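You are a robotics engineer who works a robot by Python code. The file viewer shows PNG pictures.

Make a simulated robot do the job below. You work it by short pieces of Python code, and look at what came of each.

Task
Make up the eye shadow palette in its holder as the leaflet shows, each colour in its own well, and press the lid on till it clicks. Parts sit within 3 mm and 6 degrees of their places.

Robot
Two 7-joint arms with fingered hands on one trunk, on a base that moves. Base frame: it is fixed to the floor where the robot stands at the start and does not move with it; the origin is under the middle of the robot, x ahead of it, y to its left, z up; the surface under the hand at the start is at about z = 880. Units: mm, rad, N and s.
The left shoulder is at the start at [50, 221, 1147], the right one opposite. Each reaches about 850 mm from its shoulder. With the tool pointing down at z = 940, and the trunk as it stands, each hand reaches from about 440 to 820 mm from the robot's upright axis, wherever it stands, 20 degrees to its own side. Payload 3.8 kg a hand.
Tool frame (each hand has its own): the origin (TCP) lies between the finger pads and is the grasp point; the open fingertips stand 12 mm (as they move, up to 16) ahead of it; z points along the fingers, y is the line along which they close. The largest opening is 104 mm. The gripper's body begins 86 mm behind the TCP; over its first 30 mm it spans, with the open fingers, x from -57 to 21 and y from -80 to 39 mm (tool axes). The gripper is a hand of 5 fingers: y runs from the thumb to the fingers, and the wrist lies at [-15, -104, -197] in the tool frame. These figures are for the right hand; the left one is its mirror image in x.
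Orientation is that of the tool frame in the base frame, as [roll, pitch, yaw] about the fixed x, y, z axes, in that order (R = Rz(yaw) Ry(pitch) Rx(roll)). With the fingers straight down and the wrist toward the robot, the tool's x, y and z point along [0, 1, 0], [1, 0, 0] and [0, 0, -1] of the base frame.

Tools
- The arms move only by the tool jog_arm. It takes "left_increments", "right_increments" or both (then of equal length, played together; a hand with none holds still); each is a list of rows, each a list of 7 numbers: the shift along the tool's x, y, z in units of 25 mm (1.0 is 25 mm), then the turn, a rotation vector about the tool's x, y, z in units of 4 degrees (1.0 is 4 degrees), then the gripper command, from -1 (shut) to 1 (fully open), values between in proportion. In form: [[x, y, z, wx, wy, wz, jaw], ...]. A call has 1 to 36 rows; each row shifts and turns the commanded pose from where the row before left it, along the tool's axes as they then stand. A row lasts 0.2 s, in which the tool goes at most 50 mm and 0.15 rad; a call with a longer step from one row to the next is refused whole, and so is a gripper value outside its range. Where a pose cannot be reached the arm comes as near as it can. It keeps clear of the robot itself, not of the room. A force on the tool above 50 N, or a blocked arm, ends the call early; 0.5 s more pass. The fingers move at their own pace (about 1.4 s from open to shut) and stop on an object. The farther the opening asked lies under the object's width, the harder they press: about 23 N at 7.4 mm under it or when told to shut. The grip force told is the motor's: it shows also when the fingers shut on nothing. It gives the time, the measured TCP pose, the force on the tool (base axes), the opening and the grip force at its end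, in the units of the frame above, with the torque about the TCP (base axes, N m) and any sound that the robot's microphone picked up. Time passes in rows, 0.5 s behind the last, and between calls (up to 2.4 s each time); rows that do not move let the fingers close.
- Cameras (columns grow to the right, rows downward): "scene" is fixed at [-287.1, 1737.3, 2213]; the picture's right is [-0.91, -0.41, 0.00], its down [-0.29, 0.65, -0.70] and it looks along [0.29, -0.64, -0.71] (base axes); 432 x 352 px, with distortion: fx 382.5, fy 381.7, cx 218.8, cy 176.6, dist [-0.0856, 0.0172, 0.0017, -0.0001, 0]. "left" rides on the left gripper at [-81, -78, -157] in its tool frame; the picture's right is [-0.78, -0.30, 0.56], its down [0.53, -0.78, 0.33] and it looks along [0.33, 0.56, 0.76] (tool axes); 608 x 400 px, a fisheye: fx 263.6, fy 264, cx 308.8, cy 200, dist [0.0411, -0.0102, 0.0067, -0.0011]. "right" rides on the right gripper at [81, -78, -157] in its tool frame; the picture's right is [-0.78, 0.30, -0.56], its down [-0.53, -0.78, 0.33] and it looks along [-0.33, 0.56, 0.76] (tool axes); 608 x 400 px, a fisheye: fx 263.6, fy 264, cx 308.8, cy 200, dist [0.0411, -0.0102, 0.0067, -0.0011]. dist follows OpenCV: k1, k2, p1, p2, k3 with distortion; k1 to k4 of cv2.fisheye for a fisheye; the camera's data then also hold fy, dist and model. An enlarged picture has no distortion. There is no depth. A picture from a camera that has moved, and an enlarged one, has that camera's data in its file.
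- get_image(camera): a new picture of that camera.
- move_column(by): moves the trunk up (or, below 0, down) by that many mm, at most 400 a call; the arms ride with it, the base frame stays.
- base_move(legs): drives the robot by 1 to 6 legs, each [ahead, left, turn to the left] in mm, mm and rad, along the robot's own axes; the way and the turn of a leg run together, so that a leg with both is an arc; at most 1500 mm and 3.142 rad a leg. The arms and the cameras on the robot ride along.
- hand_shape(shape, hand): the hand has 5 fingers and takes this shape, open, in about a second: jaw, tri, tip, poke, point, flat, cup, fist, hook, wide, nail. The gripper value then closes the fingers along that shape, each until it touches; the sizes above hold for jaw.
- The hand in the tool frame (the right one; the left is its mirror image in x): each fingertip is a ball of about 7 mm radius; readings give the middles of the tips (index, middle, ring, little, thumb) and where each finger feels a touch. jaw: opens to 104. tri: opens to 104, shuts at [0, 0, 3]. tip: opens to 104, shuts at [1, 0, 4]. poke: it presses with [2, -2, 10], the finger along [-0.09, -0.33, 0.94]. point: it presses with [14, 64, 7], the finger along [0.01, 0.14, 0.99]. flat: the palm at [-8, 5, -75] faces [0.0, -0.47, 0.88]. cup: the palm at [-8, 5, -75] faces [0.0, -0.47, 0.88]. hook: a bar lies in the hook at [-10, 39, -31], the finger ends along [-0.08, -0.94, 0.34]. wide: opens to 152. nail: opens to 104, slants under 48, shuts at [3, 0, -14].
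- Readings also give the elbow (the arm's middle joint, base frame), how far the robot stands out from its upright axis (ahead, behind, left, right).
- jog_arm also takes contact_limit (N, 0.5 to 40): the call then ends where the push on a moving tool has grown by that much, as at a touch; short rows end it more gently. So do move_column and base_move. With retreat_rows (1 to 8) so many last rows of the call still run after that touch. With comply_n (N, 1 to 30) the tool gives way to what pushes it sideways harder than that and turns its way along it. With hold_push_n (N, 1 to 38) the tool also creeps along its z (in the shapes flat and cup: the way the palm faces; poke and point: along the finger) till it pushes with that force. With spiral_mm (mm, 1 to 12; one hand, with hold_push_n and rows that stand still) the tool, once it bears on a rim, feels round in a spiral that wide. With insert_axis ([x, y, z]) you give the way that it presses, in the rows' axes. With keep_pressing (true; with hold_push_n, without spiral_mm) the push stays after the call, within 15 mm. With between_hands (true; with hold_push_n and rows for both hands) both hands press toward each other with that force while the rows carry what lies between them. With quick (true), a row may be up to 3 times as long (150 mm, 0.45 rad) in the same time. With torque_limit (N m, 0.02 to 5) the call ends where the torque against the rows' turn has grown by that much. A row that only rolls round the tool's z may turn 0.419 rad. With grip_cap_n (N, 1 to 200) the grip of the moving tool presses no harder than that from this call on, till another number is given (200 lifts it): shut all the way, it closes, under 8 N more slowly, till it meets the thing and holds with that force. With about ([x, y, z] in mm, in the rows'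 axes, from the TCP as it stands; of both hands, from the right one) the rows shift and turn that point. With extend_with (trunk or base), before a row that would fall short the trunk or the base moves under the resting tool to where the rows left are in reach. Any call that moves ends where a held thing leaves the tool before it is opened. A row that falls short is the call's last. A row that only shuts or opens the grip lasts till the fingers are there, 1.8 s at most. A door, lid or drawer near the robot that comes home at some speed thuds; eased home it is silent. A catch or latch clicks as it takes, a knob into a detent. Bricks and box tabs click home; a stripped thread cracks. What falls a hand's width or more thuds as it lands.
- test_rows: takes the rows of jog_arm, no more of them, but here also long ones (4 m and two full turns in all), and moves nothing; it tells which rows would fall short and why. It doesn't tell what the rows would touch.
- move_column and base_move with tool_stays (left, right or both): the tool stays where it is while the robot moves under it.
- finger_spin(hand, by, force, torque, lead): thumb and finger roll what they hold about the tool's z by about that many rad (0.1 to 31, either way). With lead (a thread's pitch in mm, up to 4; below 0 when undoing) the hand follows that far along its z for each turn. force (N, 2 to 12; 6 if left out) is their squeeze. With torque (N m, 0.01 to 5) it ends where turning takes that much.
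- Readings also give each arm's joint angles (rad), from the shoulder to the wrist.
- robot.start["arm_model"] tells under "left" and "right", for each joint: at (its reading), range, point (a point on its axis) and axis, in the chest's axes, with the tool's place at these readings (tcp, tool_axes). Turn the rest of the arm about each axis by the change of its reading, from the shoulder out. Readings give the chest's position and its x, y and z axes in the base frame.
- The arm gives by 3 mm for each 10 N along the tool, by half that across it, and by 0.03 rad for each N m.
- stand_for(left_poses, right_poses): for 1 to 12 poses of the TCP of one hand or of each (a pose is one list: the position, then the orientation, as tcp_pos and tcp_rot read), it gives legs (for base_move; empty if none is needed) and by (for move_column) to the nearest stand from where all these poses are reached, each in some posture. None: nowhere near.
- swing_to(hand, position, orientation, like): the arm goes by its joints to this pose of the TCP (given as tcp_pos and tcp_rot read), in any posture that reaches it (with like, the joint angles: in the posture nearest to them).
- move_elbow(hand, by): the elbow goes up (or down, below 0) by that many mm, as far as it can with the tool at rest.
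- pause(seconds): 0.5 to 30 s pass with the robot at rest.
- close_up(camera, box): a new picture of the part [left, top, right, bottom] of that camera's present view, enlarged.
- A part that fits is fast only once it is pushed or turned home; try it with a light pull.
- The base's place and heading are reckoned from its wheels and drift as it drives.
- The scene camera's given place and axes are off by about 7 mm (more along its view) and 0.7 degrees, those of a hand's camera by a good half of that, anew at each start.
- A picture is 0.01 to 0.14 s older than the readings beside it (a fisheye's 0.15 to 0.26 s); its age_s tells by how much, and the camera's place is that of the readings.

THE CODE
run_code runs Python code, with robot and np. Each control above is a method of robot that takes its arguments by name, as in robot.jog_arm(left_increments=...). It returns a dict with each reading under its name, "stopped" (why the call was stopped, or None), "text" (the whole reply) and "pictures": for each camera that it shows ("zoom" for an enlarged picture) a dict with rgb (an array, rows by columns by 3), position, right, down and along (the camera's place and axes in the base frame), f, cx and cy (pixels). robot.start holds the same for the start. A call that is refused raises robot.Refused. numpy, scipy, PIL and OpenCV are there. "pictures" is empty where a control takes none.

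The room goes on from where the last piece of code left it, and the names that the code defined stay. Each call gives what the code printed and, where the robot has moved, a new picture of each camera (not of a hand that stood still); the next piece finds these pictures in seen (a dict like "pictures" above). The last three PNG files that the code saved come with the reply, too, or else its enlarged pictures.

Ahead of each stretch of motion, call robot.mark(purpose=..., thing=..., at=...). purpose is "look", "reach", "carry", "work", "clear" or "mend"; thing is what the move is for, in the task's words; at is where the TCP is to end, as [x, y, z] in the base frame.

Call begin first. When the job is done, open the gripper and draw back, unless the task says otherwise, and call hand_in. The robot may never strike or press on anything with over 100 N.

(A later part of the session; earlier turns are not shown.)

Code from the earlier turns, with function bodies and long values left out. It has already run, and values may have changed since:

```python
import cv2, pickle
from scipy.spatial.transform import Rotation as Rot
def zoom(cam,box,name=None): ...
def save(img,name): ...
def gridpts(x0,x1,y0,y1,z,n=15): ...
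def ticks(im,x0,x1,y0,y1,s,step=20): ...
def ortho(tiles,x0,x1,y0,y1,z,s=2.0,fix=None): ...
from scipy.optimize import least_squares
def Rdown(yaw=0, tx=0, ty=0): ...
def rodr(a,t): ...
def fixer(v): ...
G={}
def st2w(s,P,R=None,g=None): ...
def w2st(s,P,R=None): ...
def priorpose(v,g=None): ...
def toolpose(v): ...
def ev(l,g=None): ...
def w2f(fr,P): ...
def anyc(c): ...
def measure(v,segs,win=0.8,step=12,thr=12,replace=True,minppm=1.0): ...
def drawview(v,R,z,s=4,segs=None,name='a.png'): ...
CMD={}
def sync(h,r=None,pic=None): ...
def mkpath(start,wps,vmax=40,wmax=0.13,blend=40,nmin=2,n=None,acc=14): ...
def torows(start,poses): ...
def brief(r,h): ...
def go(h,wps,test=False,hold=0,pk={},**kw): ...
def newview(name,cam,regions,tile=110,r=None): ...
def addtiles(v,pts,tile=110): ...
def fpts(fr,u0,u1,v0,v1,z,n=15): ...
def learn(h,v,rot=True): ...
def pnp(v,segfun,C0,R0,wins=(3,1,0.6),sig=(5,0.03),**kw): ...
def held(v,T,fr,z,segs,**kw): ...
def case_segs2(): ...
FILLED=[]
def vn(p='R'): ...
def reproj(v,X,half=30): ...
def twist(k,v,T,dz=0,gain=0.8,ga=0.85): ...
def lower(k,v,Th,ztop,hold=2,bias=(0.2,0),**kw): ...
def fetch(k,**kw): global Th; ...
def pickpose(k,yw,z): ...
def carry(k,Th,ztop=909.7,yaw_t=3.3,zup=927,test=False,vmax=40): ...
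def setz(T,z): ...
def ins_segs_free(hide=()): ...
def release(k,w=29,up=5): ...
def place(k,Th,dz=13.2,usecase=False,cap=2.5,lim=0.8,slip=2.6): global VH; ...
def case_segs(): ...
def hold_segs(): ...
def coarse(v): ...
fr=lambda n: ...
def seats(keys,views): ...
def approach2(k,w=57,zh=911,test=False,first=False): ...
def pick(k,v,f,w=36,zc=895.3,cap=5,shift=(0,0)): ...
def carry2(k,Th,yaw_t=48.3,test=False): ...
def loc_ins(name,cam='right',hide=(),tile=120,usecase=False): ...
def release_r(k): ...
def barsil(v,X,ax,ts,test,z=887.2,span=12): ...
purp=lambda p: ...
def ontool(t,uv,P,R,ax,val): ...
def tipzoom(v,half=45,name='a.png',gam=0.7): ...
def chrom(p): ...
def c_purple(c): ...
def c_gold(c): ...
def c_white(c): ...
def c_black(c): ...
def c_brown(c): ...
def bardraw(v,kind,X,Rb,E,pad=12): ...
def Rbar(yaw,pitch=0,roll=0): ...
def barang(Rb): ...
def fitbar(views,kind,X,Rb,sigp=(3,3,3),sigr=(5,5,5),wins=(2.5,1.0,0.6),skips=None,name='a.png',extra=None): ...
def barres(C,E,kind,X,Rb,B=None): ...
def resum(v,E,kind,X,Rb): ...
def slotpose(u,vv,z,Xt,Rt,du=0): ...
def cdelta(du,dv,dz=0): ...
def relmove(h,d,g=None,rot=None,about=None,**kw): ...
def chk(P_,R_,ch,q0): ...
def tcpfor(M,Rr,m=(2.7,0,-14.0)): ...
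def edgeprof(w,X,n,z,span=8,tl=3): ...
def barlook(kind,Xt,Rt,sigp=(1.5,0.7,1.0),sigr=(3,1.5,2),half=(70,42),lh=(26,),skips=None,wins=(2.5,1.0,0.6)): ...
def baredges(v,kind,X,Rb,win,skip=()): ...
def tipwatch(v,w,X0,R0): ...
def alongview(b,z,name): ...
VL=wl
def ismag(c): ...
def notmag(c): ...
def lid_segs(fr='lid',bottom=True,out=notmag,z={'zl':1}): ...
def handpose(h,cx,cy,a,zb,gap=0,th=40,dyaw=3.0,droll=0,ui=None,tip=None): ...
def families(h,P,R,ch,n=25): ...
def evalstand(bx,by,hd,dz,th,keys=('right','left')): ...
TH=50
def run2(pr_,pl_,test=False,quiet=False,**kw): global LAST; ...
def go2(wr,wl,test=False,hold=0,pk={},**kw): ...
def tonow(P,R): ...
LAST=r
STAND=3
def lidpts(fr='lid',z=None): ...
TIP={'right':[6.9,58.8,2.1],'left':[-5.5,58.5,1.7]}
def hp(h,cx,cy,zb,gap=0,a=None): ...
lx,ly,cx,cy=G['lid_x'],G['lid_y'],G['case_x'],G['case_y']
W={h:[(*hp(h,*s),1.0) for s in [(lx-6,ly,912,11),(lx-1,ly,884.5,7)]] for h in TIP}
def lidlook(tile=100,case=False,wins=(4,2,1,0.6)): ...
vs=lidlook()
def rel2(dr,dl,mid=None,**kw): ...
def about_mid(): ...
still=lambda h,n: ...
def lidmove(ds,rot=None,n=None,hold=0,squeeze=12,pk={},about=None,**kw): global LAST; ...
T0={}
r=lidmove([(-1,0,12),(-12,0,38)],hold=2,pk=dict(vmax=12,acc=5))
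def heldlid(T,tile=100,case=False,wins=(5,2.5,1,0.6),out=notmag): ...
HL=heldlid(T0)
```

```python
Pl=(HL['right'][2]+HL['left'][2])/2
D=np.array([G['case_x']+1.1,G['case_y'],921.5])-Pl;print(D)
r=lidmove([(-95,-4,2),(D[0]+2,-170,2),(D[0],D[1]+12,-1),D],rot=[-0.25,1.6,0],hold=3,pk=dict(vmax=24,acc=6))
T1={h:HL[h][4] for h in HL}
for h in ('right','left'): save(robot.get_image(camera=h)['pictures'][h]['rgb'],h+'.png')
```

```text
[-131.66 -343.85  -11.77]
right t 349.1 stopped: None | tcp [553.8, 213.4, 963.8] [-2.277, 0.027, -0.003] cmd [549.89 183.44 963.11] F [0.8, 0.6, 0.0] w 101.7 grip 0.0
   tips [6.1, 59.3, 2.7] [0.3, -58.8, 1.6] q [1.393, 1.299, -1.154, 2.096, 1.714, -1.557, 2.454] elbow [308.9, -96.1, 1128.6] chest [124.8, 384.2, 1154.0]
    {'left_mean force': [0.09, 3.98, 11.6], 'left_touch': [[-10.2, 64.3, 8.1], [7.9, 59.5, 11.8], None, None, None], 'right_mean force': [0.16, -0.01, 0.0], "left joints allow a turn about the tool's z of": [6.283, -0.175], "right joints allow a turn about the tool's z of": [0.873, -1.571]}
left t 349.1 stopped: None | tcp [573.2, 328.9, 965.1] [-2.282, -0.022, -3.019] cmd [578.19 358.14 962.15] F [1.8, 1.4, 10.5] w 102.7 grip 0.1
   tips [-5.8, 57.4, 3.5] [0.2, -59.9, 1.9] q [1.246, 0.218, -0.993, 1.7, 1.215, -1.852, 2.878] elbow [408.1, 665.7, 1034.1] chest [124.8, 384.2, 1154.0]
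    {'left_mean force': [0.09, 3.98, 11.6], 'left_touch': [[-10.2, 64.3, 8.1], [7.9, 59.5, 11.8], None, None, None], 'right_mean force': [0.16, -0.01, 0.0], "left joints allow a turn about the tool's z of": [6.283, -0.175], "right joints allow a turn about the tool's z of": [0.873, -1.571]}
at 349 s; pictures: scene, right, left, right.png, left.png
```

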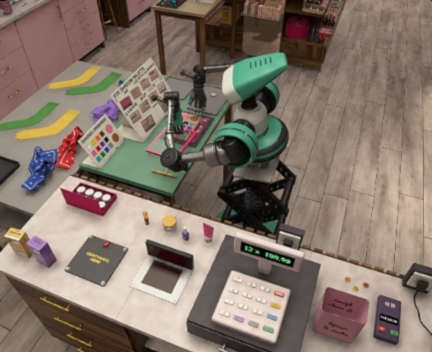

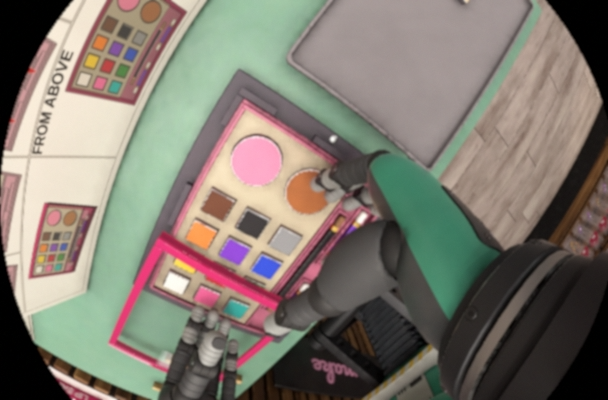

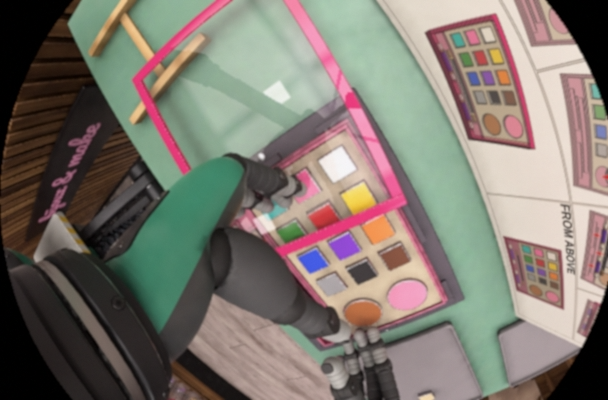

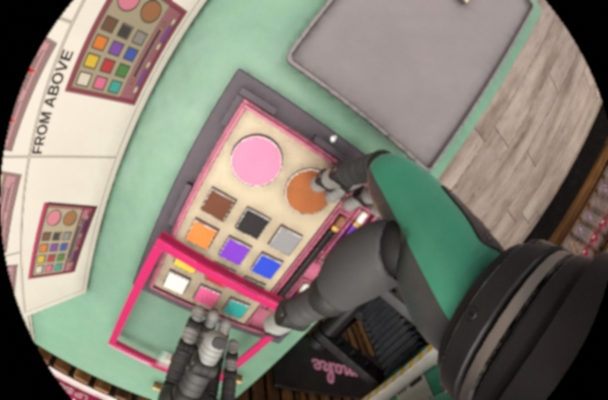

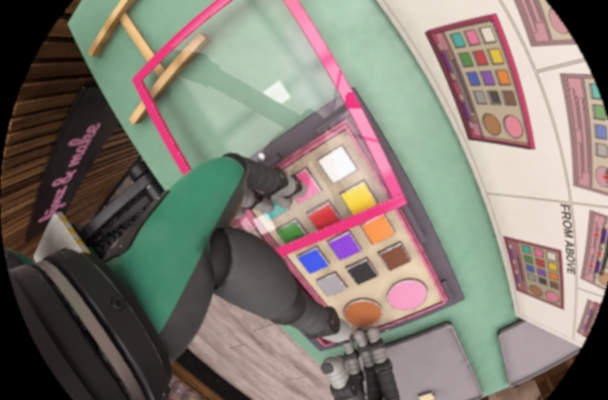

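```python
print(r['text'][:200],'...',r['text'][-700:])
s=zoom('scene',[120,90,230,190]);save(cv2.resize(s['rgb'],None,fx=2.4,fy=2.4,interpolation=cv2.INTER_CUBIC),'a.png')
z=zoom('right',[90,200,300,400]);save(z['rgb'],'b.png')
z=zoom('left',[80,0,420,270]);save(cv2.resize(z['rgb'],None,fx=1.6,fy=1.6,interpolation=cv2.INTER_CUBIC),'c.png')
```

```text
time: 349.1
left_tcp_pos: [573.2, 328.9, 965.1]
left_tcp_rot: [-2.282, -0.022, -3.019]
left_ft_force: [1.8, 1.4, 10.5]
left_mean force: [0.09, 3.98, 11.6]
left_moment: [0.41, -0.05, -0.04]
left_grippe ... [0.0, 0.02, 0.04]
right_gripper_width: 101.7
right_grip_force: 0.0
right_shape: jaw
right_fingertips: [[6.1, 59.3, 2.7], [-11.1, 58.7, 3.9], [-28.1, 58.8, 0.5], [-42.7, 56.9, -18.3], [0.3, -58.8, 1.6]]
right_joint angles: [1.393, 1.299, -1.154, 2.096, 1.714, -1.557, 2.454]
right_elbow: [308.9, -96.1, 1128.6]
left joints allow a turn about the tool's z of: [6.283, -0.175]
right joints allow a turn about the tool's z of: [0.873, -1.571]
trunk travel left (down, up): [-227.0, 229.0]
robot x, y, heading: [115.5, 378.8, 0.087]
stands out: [485.0, 386.0, 364.0, 566.0]
chest position: [124.8, 384.2, 1154.0]
chest axes: [[0.9866, 0.087, -0.1379], [-0.0879, 0.9961, -0.0002], [0.1374, 0.0123, 0.9904]]
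at 349 s; pictures: a.png, b.png, c.png
```

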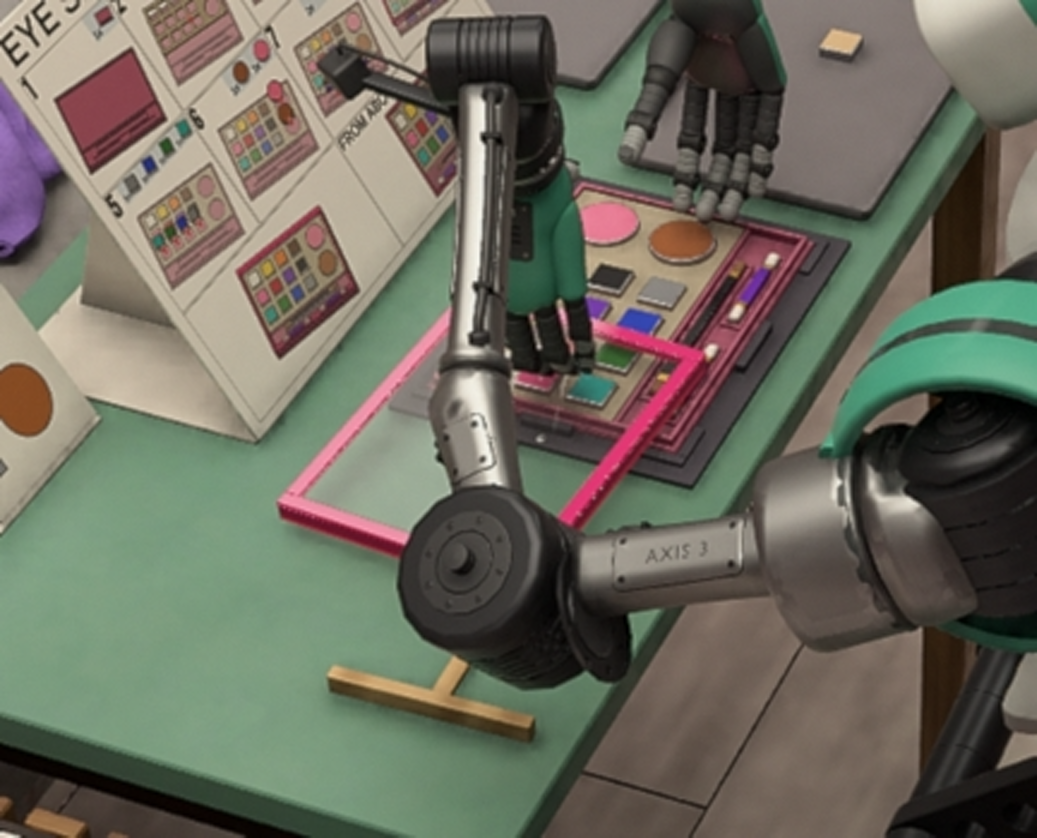

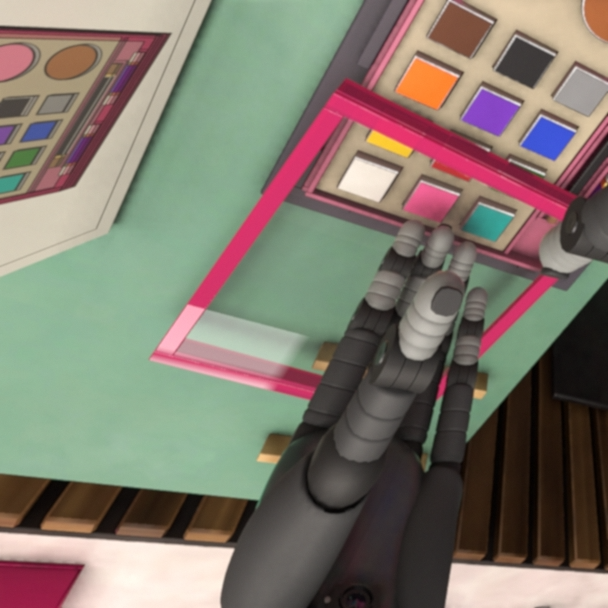

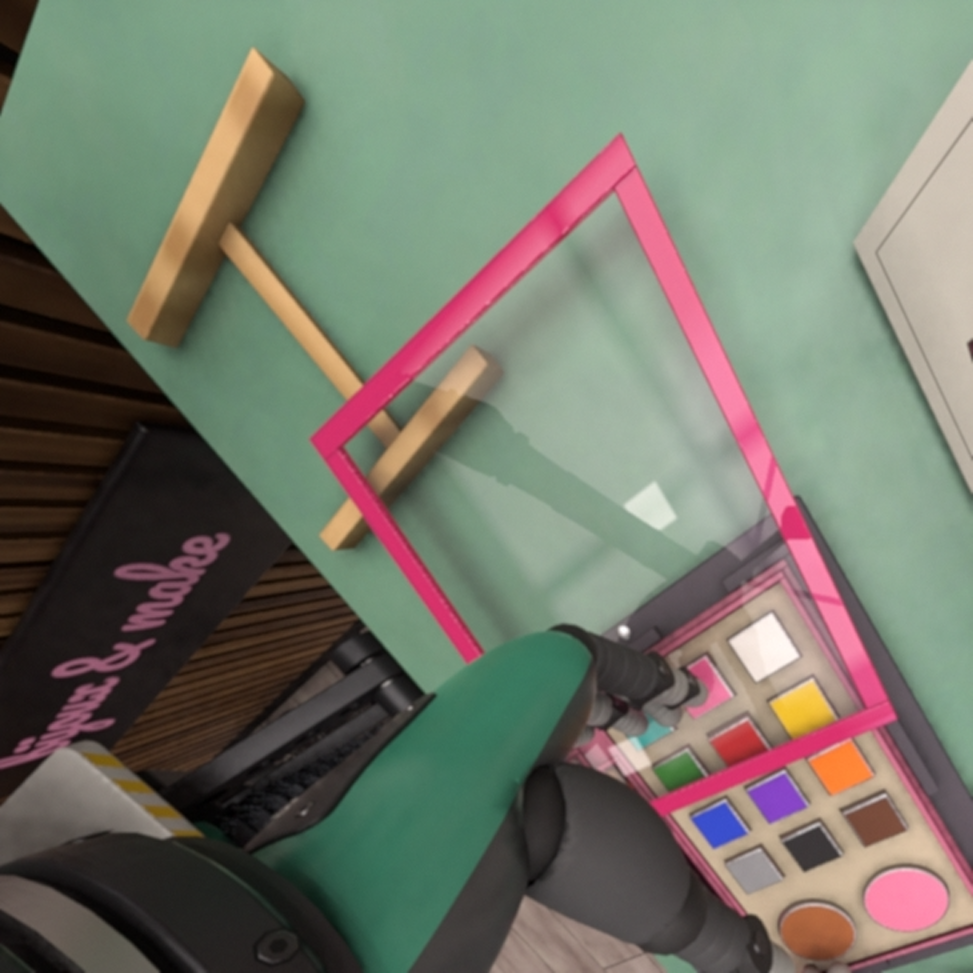

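```python
for h in ('right','left'): sync(h,LAST)
vs={}
for h in ('right','left'):
    v=newview(vn(h[0].upper()),h,[fpts('case',-110,110,-140,140,892,25),gridpts(430,670,290,680,900)],tile=100)
    S=[s for s in ins_segs_free(FILLED)+case_segs2()]
    w=pnp(v,[s for s in S if s[0]=='hold'],v['C'],v['Rc'],wins=(4,2),sig=(2,0.001))
    w=pnp(v,S,w['C'],w['Rc'],wins=(1,0.6),sig=(2,0.0015),thr=8)
    print(h,w.get('n'),w.get('med'),w['C']-v['C'],np.degrees(Rot.from_matrix(w['Rc']@v['Rc'].T).as_rotvec()))
    v['C'],v['Rc'],v['edges']=w['C'],w['Rc'],w['edges'];vs[h]=v
    P,R=toolpose(v);print('  tool',P,(P+v['tips']@R.T).round(1).tolist())
    Rg=(420,690,130,690);im=ortho(v['tiles'],*Rg,912,2,fixer(v));save(ticks(im,*Rg,2,20),h+'.png')
```

```text
right 119 0.10142448110538282 [-0.05  0.28 -0.44] [ 0.06 -0.01  0.08]
  tool [552.42 212.91 963.42] [[557.1, 176.5, 916.4], [539.9, 177.9, 916.5], [523.0, 175.3, 919.1], [508.7, 162.3, 933.1], [554.0, 252.2, 1007.1]]
left 97 0.06341287235642312 [ 0.33  1.96 -2.9 ] [-0.36  0.05 -0.02]
  tool [573.21 330.1  963.38] [[573.8, 365.0, 917.3], [557.3, 361.0, 916.8], [540.8, 365.6, 919.0], [523.8, 375.5, 933.6], [578.9, 290.2, 1007.8]]
at 349 s; pictures: right.png, left.png
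```

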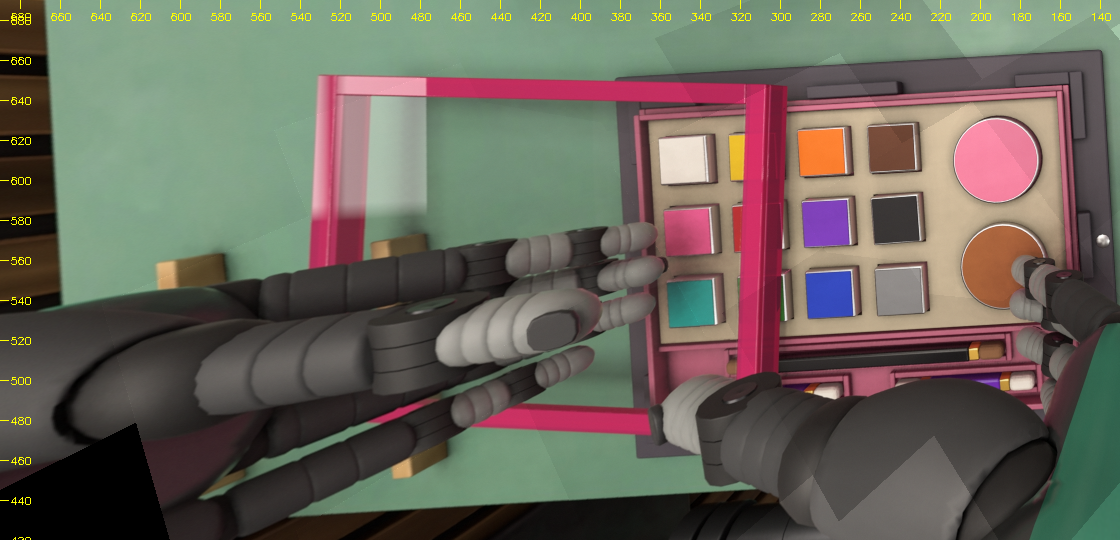

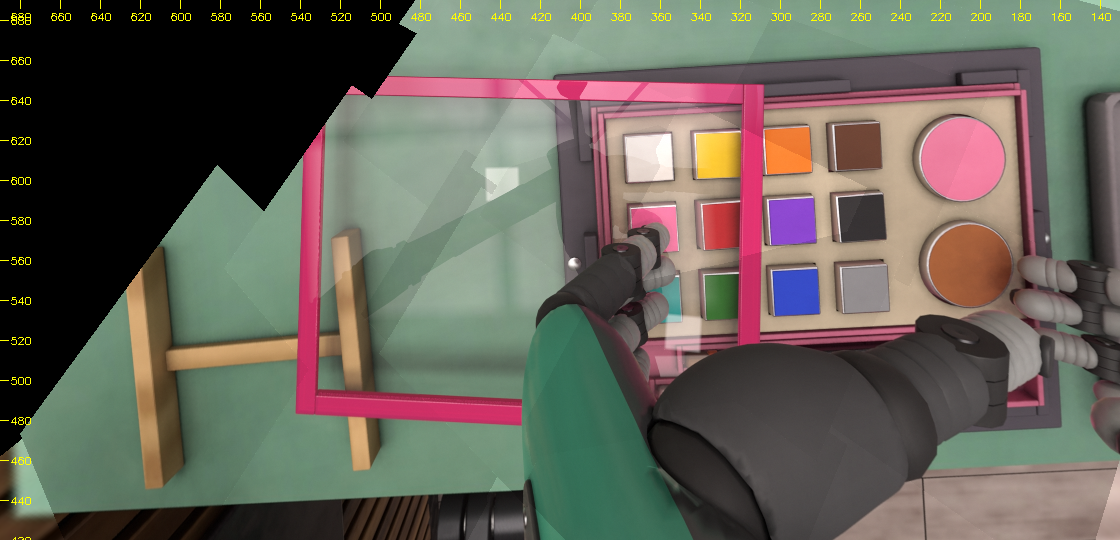

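```python
def lidfit(views,X,Rl,wins=(6,3,1.5,0.8,0.6),out=None,sig=(10,0.05),bottom=True,name=None,thr=8,segs=None):
    """X: centre of the lid's top, Rl: its axes; joint edge fit in several located views"""
    O=np.array([G['lid_x'],G['lid_y'],G['zl']]);Rn=rodr([0,0,1],G['lid_a']);X0=np.array(X,float);x=np.zeros(6)
    S=segs or lid_segs(bottom=bottom,out=out or anyc)
    un=lambda x:(X0+x[:3],Rot.from_rotvec(x[3:]/100).as_matrix()@Rl)
    def virt(v,x):
        Xc,Rc=un(x);Rd=Rn@Rc.T;w=dict(v);w['C']=O+Rd@(v['C']-Xc);w['Rc']=Rd@v['Rc'];w['edges']=[];return w
    for win in wins:
        Es=[]
        for v in views:
            w=virt(v,x);measure(w,S,win=win,thr=thr);Es.append(w['edges'])
        A=[(np.array([e[6] for e in E]).reshape(-1,3),np.array([e[1] for e in E]),np.array([ev(e[2])+ev(e[3]) for e in E]),np.array([ev(e[5]) for e in E]),np.array([e[7] for e in E])) for E in Es]
        def res(x,split=False):
            Xc,Rc=un(x);o=[]
            for v,(D,ty,off,z,wt) in zip(views,A):
                c=Rc.T@(v['C']-Xc);d=D@(Rc.T@v['Rc']).T;W=c[:2]+d[:,:2]*((z-G['zl']-c[2])/d[:,2])[:,None]
                o.append((np.where(ty==0,W[:,0],W[:,1])-off)*wt)
            return o if split else np.r_[np.concatenate(o),x[:3]/sig[0]*0.15,x[3:]/100/sig[1]*0.15]
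        for fs in (max(0.15,win/4),0.15): s=least_squares(res,x,loss='cauchy',f_scale=fs);x=s.x
    Xc,Rc=un(x);rs=res(x,True)
    print('lid',Xc,'rpy',Rot.from_matrix(Rc).as_euler('xyz',degrees=True),'case uv',w2f('case',Xc),[(len(q),int((np.abs(q)<0.3).sum()),round(float(np.median(np.abs(q))),3) if len(q) else None) for q in rs])
    if name:
        ims=[]
        for v,E in zip(views,Es):
            w=virt(v,x);w['edges']=E;ims.append(drawview(w,(595,805,480,750),G['zl'],2.4,segs=lid_segs(bottom=False),name=None))
        save(np.hstack(ims),name)
    return Xc,Rc
def lidbottom(X,Rl): return np.array([X+Rl@[a*88.2,b*118.2,-14.8] for a,b in((1,1),(1,-1),(-1,-1),(-1,1))])
Xl,Rl=lidfit([vs['right'],vs['left']],(562,423,911),Rot.from_euler('xyz',[0,0,-2],degrees=True).as_matrix(),name='a.png')
print(lidbottom(Xl,Rl))
ims=[]
for q in (VL,vs['left']):
    if q is VL: pass
    Rg=(420,590,500,690);ims.append(ticks(ortho(q['tiles'],*Rg,893.5,3,fixer(q)),*Rg,3,20))
save(np.hstack(ims),'b.png')
```

```text
lid [562.56 427.84 907.37] rpy [-2.39  0.8  -1.22] case uv [ 17.36 156.64] [(42, 42, 0.123), (42, 32, 0.098)]
[[652.96 543.42 886.44]
 [648.06 307.27 896.28]
 [471.72 311.03 898.73]
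 [476.62 547.18 888.89]]
at 349 s; pictures: a.png, b.png
```

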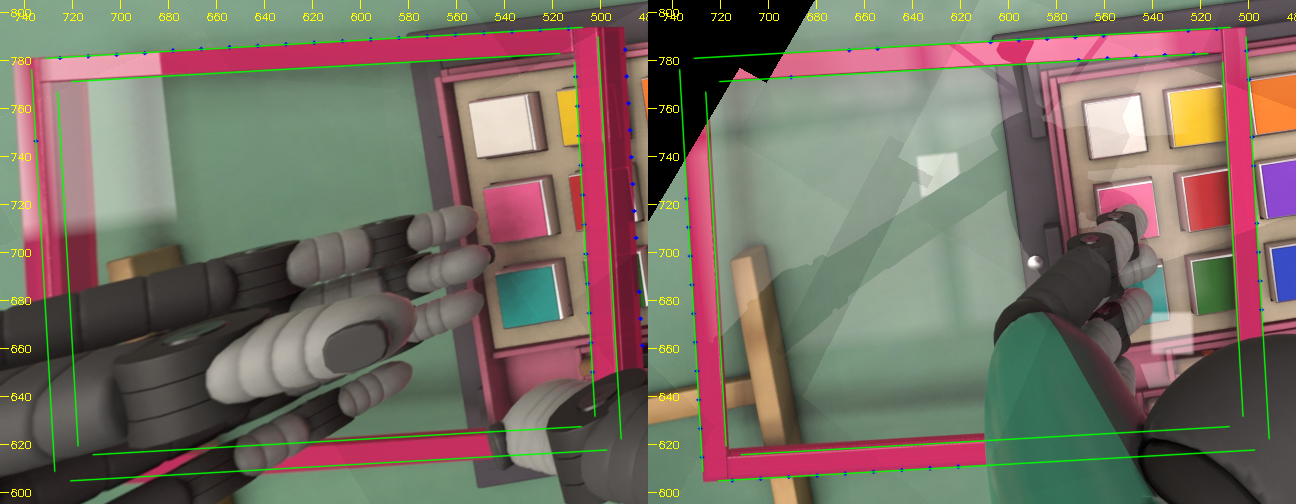

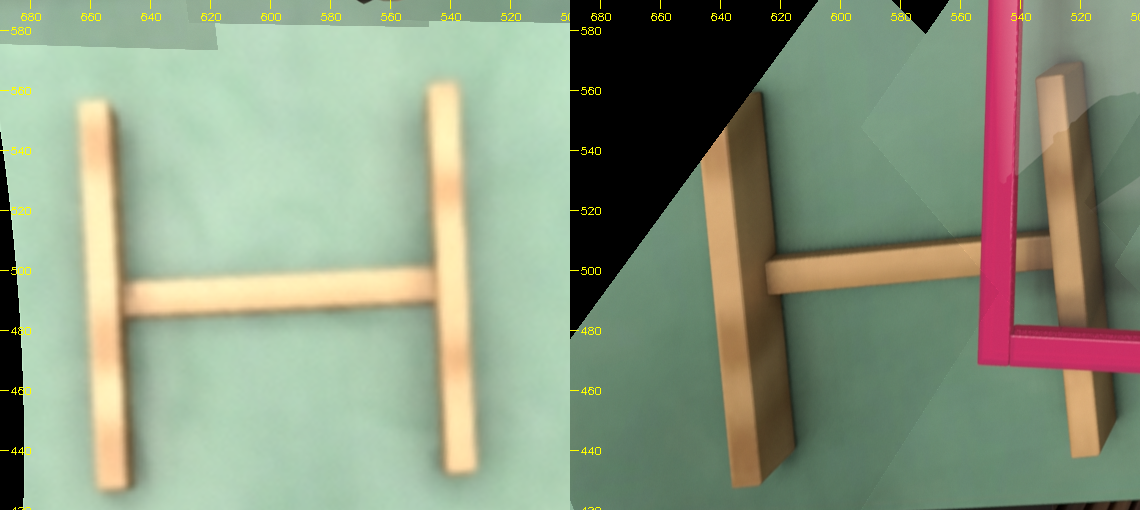

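```python
best=None
for roll,pit,z in [(-1.2,1.0,909),(0,0.8,911)]:
    Xq,Rq=lidfit([vs['right'],vs['left']],(562.5,427,z),Rot.from_euler('xyz',[roll,pit,-1.6],degrees=True).as_matrix(),wins=(4,2.5,1.5,0.8,0.6),name='a.png' if roll else 'b.png')
    print(lidbottom(Xq,Rq))
s=zoom('scene',[140,125,200,180]);save(cv2.resize(s['rgb'],None,fx=2.2,fy=2.2,interpolation=cv2.INTER_CUBIC),'c.png')
```

```text
lid [562.56 427.84 907.37] rpy [-2.39  0.8  -1.22] case uv [ 17.36 156.64] [(42, 42, 0.123), (42, 32, 0.097)]
[[652.96 543.42 886.44]
 [648.06 307.27 896.28]
 [471.72 311.03 898.73]
 [476.62 547.18 888.89]]
lid [562.56 427.84 907.37] rpy [-2.39  0.8  -1.22] case uv [ 17.36 156.64] [(42, 42, 0.124), (42, 32, 0.097)]
[[652.96 543.42 886.44]
 [648.06 307.27 896.28]
 [471.72 311.03 898.73]
 [476.62 547.18 888.89]]
at 349 s; pictures: a.png, b.png, c.png
```

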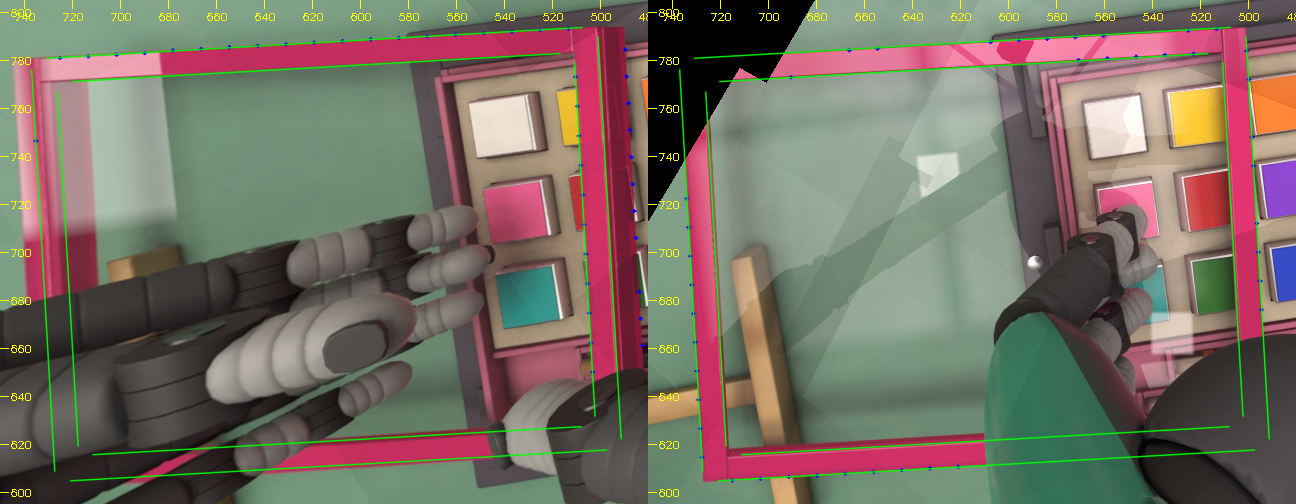

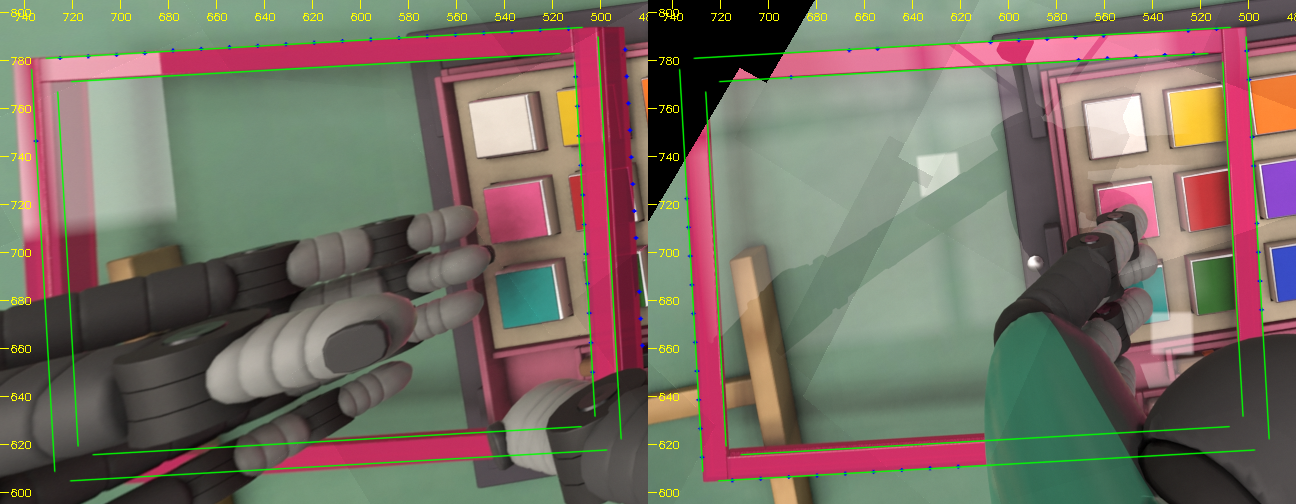

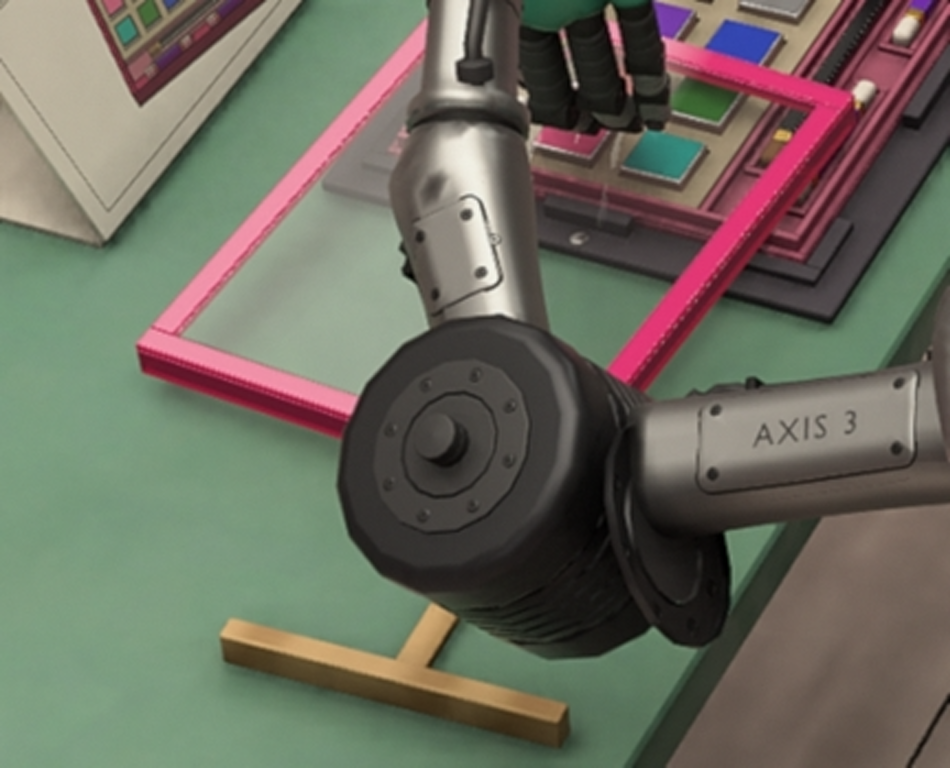

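```python
def jointfit(views,X,Rl,wins=(5,3,1.5,0.8,0.6),name=None,csegs=None,lsegs=None,sigc=(1.5,0.002),sigl=(10,0.05),thr=8,verbose=True):
    O=np.array([G['lid_x'],G['lid_y'],G['zl']]);Rn=rodr([0,0,1],G['lid_a']);X0=np.array(X,float);n=len(views)
    S=lsegs or lid_segs(out=anyc);CS=csegs or (ins_segs_free(FILLED)+case_segs2())
    pri=[priorpose(v) for v in views];x=np.zeros(6+6*n)
    for i,v in enumerate(views): x[6+6*i:12+6*i]=np.r_[v['C']-pri[i][0],Rot.from_matrix(v['Rc']@pri[i][1].T).as_rotvec()*200]
    un=lambda x:(X0+x[:3],Rot.from_rotvec(x[3:6]/100).as_matrix()@Rl)
    cam=lambda x,i:(pri[i][0]+x[6+6*i:9+6*i],Rot.from_rotvec(x[9+6*i:12+6*i]/200).as_matrix()@pri[i][1])
    def virt(i,x):
        Xc,Rc=un(x);Rd=Rn@Rc.T;C,R=cam(x,i);w=dict(views[i]);w['C']=O+Rd@(C-Xc);w['Rc']=Rd@R;w['edges']=[];return w
    for win in wins:
        LE=[];CE=[]
        for i,v in enumerate(views):
            w=virt(i,x);measure(w,S,win=win,thr=thr);LE.append(w['edges'])
            w=dict(v);w['C'],w['Rc']=cam(x,i);w['edges']=[];measure(w,CS,win=min(win,1.2),thr=thr);CE.append(w['edges'])
        pk=lambda E:(np.array([e[6] for e in E]).reshape(-1,3),np.array([e[1] for e in E]),np.array([ev(e[2]) for e in E]),np.array([ev(e[3]) for e in E]),np.array([ev(e[4]) for e in E]),np.array([ev(e[5]) for e in E]),np.array([e[7] for e in E]),np.array([[G[e[0]+s] for s in('_x','_y','_a')] for e in E]).reshape(-1,3))
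        A=[pk(E) for E in LE];B=[pk(E) for E in CE]
        def res(x,split=False):
            Xc,Rc=un(x);o=[];o2=[]
            for i in range(n):
                C,R=cam(x,i);D,ty,ou,ov,rr,z,wt,F=A[i]
                c=Rc.T@(C-Xc);d=D@(Rc.T@R).T;W=c[:2]+d[:,:2]*((z-G['zl']-c[2])/d[:,2])[:,None]
                o.append(np.where(ty==0,W[:,0]-ou,W[:,1]-ov)*wt)
                D,ty,ou,ov,rr,z,wt,F=B[i];d=D@R.T;W=C[:2]+d[:,:2]*((z-C[2])/d[:,2])[:,None]-F[:,:2]
                u=W[:,0]*np.cos(F[:,2])+W[:,1]*np.sin(F[:,2])-ou;q=-W[:,0]*np.sin(F[:,2])+W[:,1]*np.cos(F[:,2])-ov
                o2.append(np.where(ty==0,u,np.where(ty==1,q,np.hypot(u,q)-rr))*wt)
            if split: return o,o2
            xc=x[6:].reshape(n,6)
            return np.r_[np.concatenate(o+o2),x[:3]/sigl[0]*0.15,x[3:6]/100/sigl[1]*0.15,(xc[:,:3]/sigc[0]*0.15).ravel(),(xc[:,3:]/200/sigc[1]*0.15).ravel()]
        for fs in (max(0.15,win/3),0.15): s=least_squares(res,x,loss='cauchy',f_scale=fs);x=s.x
    Xc,Rc=un(x);o,o2=res(x,True);st=lambda q:(len(q),int((np.abs(q)<0.3).sum()),round(float(np.median(np.abs(q))),2) if len(q) else None)
    sd=np.sqrt(np.diag(np.linalg.inv(s.jac.T@s.jac)))[:6]*0.15
    e=Rot.from_matrix(Rc).as_euler('xyz',degrees=True)
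    print('lid',Xc,'rpy',e,'| case uv',w2f('case',Xc),'dyaw %.2f'%(e[2]-np.degrees(G['case_a'])),'sd',sd)
    ims=[]
    for i,v in enumerate(views):
        if verbose: print('  ',v['cam'],'lid',st(o[i]),'case',st(o2[i]),'cam corr',x[6+6*i:9+6*i],np.degrees(x[9+6*i:12+6*i]/200))
        if name: w=virt(i,x);w['edges']=LE[i];ims.append(drawview(w,(580,820,465,765),G['zl'],2.2,segs=lid_segs(bottom=False),name=None))
    for i,v in enumerate(views): v['C'],v['Rc']=cam(x,i);v['edges']=CE[i]
    if name: save(np.hstack(ims),name)
    return Xc,Rc
for h in vs: vs[h]['C'],vs[h]['Rc']=priorpose(vs[h])
vs['left']['C']=vs['left']['C']+[0.3,0.8,-1]
Xl,Rl=jointfit([vs['right'],vs['left']],(562.5,427.5,909),Rot.from_euler('xyz',[-1.3,0.8,-1.3],degrees=True).as_matrix(),name='a.png',wins=(2.5,2,1.5,0.8,0.6))
print(lidbottom(Xl,Rl))
P,R=toolpose(vs['left']);T=P+vs['left']['tips']@R.T;print(((T-Xl)@Rl).round(1))
```

```text
lid [562.83 427.89 909.21] rpy [-1.77  0.81 -1.13] | case uv [ 17.63 156.68] dyaw -4.45 sd [0.08 0.07 0.09 0.08 0.1  0.06]
   right lid (50, 48, 0.07) case (127, 96, 0.17) cam corr [0.75 1.68 1.09] [-0.25 -0.02  0.19]
   left lid (46, 44, 0.07) case (87, 76, 0.08) cam corr [ 0.1   1.49 -1.06] [-0.07  0.01  0.05]
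[[653.06 543.81 889.51]
 [648.5  307.57 896.83]
 [472.15 311.05 899.32]
 [476.72 547.29 892.01]]
[[  12.   -62.5    7.9]
 [  -4.4  -66.8    7. ]
 [ -21.   -62.7    9.1]
 [ -38.4  -53.6   23.8]
 [  17.3 -140.4   95.7]]
at 349 s; pictures: a.png
```

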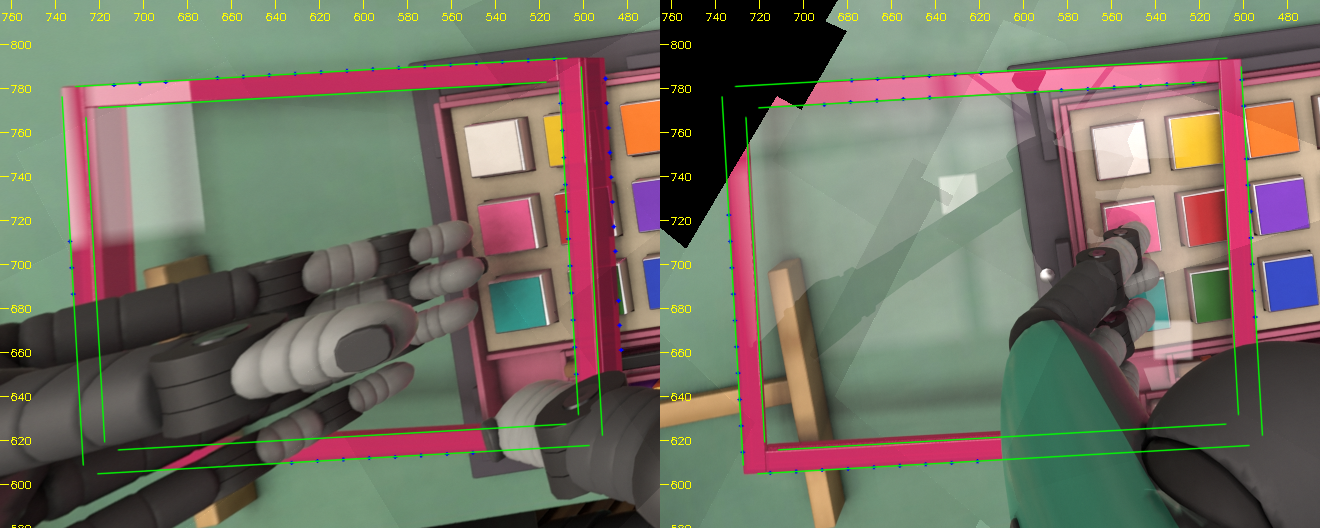

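```python
def hp3(h,X,Rl,gap=0,dz=0,zb=7.9,ui=17.,th=None,dyaw=4.5):
    """hand pose from the lid's 3-D pose (X: centre of its top); zb: index ball above the lid's bottom"""
    s=1 if h=='left' else -1
    R=Rl@Rdown(s*90+s*dyaw,TH if th is None else th)
    Xi=X+Rl@np.array([ui,s*(118.2+6.9+gap),-14.8+zb])+[0,0,dz]
    return Xi-R@np.array(TIP[h]),R
Re=Rot.from_euler('xyz',[-3,2.5,-1.1],degrees=True).as_matrix();Xe=Xl-[0,0,0.5]
PL,RL=st2w(STAND,CMD['left'][0],CMD['left'][1]);PR,RR=st2w(STAND,CMD['right'][0],CMD['right'][1])
robot.mark(purpose='mend',thing='lid',at=[570,520,965])
r=go('left',[(PL+[0,0,12],RL,1.0)],pk=dict(n=5))
hl=hp3('left',Xe,Re,gap=12,dz=30);hr=hp3('right',Xe,Re,gap=12,dz=16);print(hl[0],hr[0])
wl=[(PL+[0,25,28],RL,1.0),(hl[0]+[0,-20,16],hl[1],1.0),(*hl,1.0)];wr=[(PR+[0,10,10],RR,1.0),(*hr,1.0)]
go2(wr,wl,test=True)
r=go2(wr,wl,hold=2,pk=dict(vmax=30,acc=8))
```

```text
left t 350.7 stopped: None | tcp [574.2, 330.1, 973.7] [-2.269, -0.028, -3.02] cmd [573.2 328.9 977.1] F [-0.7, 0.2, -0.1] w 101.2 grip 0.0
   tips [-5.8, 58.9, 3.3] [-0.1, -58.9, 1.9] q [1.297, 0.243, -1.028, 1.703, 1.278, -1.813, 2.897] elbow [413.0, 677.9, 1044.9] chest [126.3, 382.9, 1154.8]
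    {"left joints allow a turn about the tool's z of": [6.283, -0.175]}
[580.61 529.95 971.75] [575.84 329.34 968.8 ]
9 every row is in reach
left fingertips at the last pose, as now bent (base frame): [[584.0, 564.0, 916.0], [567.0, 564.0, 915.0], [551.0, 565.0, 919.0], [535.0, 578.0, 934.0], [587.0, 495.0, 1012.0]]
right fingertips at the last pose, as now bent (base frame): [[577.0, 293.0, 924.0], [560.0, 295.0, 924.0], [543.0, 294.0, 927.0], [527.0, 282.0, 942.0], [582.0, 372.0, 1011.0]]
right t 353.4 stopped: None | tcp [575.7, 331.3, 968.2] [-2.32, 0.038, -0.094] cmd [576.64 330.44 968.8 ] F [-0.8, 0.2, 0.4] w 101.7 grip 0.0
   tips [6.1, 59.3, 2.7] [0.3, -58.8, 1.6] q [1.463, 0.88, -1.201, 1.981, 1.588, -1.642, 2.833] elbow [406.8, -24.0, 1111.2] chest [125.6, 382.0, 1154.7]
    {'left_mean force': [0.05, 0.24, -0.25], 'right_mean force': [-0.16, 0.19, 0.19], "left joints allow a turn about the tool's z of": [1.745, -0.873], "right joints allow a turn about the tool's z of": [0.349, -2.094]}
left t 353.4 stopped: None | tcp [582.2, 531.4, 964.9] [-2.21, -0.053, -3.083] cmd [580.98 531.05 971.75] F [-0.4, 0.0, -0.1] w 101.2 grip 0.0
   tips [-5.8, 58.9, 3.3] [-0.1, -60.5, 2.0] q [1.168, 0.787, -0.845, 1.822, 1.503, -1.777, 2.456] elbow [328.8, 816.4, 1052.7] chest [125.6, 382.0, 1154.7]
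    {'left_mean force': [0.05, 0.24, -0.25], 'right_mean force': [-0.16, 0.19, 0.19], "left joints allow a turn about the tool's z of": [1.745, -0.873], "right joints allow a turn about the tool's z of": [0.349, -2.094]}
at 353 s; pictures: scene, right, left
```

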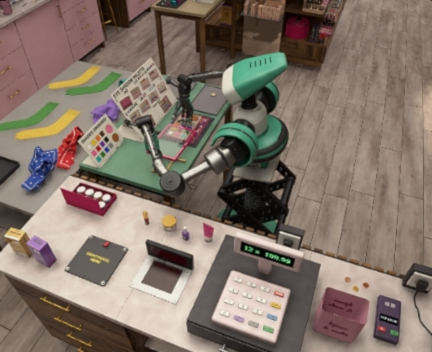

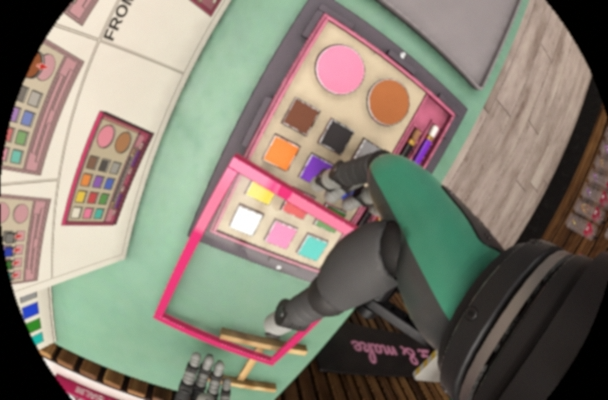

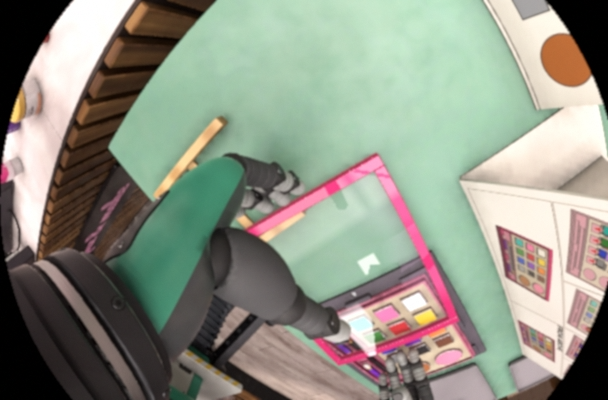

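```python
def both(X,Rl,tile=100,extra=()):
    vs={}
    pts=X+(lidpts()-[G['lid_x'],G['lid_y'],G['zl']])@(Rl@rodr([0,0,1],-G['lid_a'])).T
    for h in ('right','left'):
        vs[h]=newview(vn(h[0].upper()),h,[np.vstack([pts,fpts('case',-110,110,-140,140,892,25),*extra])],tile=tile)
    return vs
def tipsinlid(vs,X,Rl):
    for h,v in vs.items():
        P,R=toolpose(v);T=P+v['tips']@R.T;Pc,Rc=st2w(STAND,CMD[h][0],CMD[h][1])
        print(h,'tips (u,v,above bottom)',(((T-X)@Rl)+[0,0,14.8])[:3].round(1).tolist(),'z',T[:3,2].round(1),'cmd-act',Pc-P,np.degrees(Rot.from_matrix(Rc@R.T).as_rotvec()))
vs=both(Xe,Re)
for h,v in vs.items():
    w=pnp(v,hold_segs(),v['C'],v['Rc'],wins=(4,2),sig=(2,0.0007));print(h,w.get('n'),w['C']-v['C']);v['C'],v['Rc']=w['C'],w['Rc']
Xl,Rl=jointfit([vs['right'],vs['left']],Xe,Re,name='a.png',wins=(7,4,2.5,1.5,0.8,0.6))
print(lidbottom(Xl,Rl));tipsinlid(vs,Xl,Rl)
Rg=(420,690,130,690);im=ortho(vs['right']['tiles'],*Rg,898,2,fixer(vs['right']));save(ticks(im,*Rg,2,20),'b.png')
```

```text
right 55 [-0.01  0.23  0.32]
left 10 [ 0.52 -0.15 -0.15]
lid [563.35 428.92 908.6 ] rpy [-4.37  4.15 -1.41] | case uv [ 18.21 157.68] dyaw -4.73 sd [0.09 0.06 0.07 0.09 0.07 0.05]
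   right lid (72, 60, 0.1) case (130, 101, 0.16) cam corr [0.39 1.94 0.05] [-0.25  0.04  0.19]
   left lid (68, 60, 0.08) case (101, 77, 0.18) cam corr [ 0.3   0.99 -1.05] [-0.16 -0.07  0.02]
[[652.44 543.49 878.51]
 [647.95 307.82 896.48]
 [472.07 312.15 909.26]
 [476.56 547.82 891.29]]
right tips (u,v,above bottom) [[15.4, -137.4, 20.0], [-1.7, -134.9, 19.3], [-18.9, -136.4, 20.8]] z [923.1 923.4 926.3] cmd-act [ 0.14 -1.42  0.36] [-0.01  0.06 -0.26]
left tips (u,v,above bottom) [[17.6, 133.9, 32.6], [1.1, 131.5, 31.9], [-15.3, 134.7, 33.8]] z [914.9 915.6 918.4] cmd-act [-2.74 -0.85  7.28] [ 0.76 -0.21  0.11]
at 353 s; pictures: a.png, b.png
```

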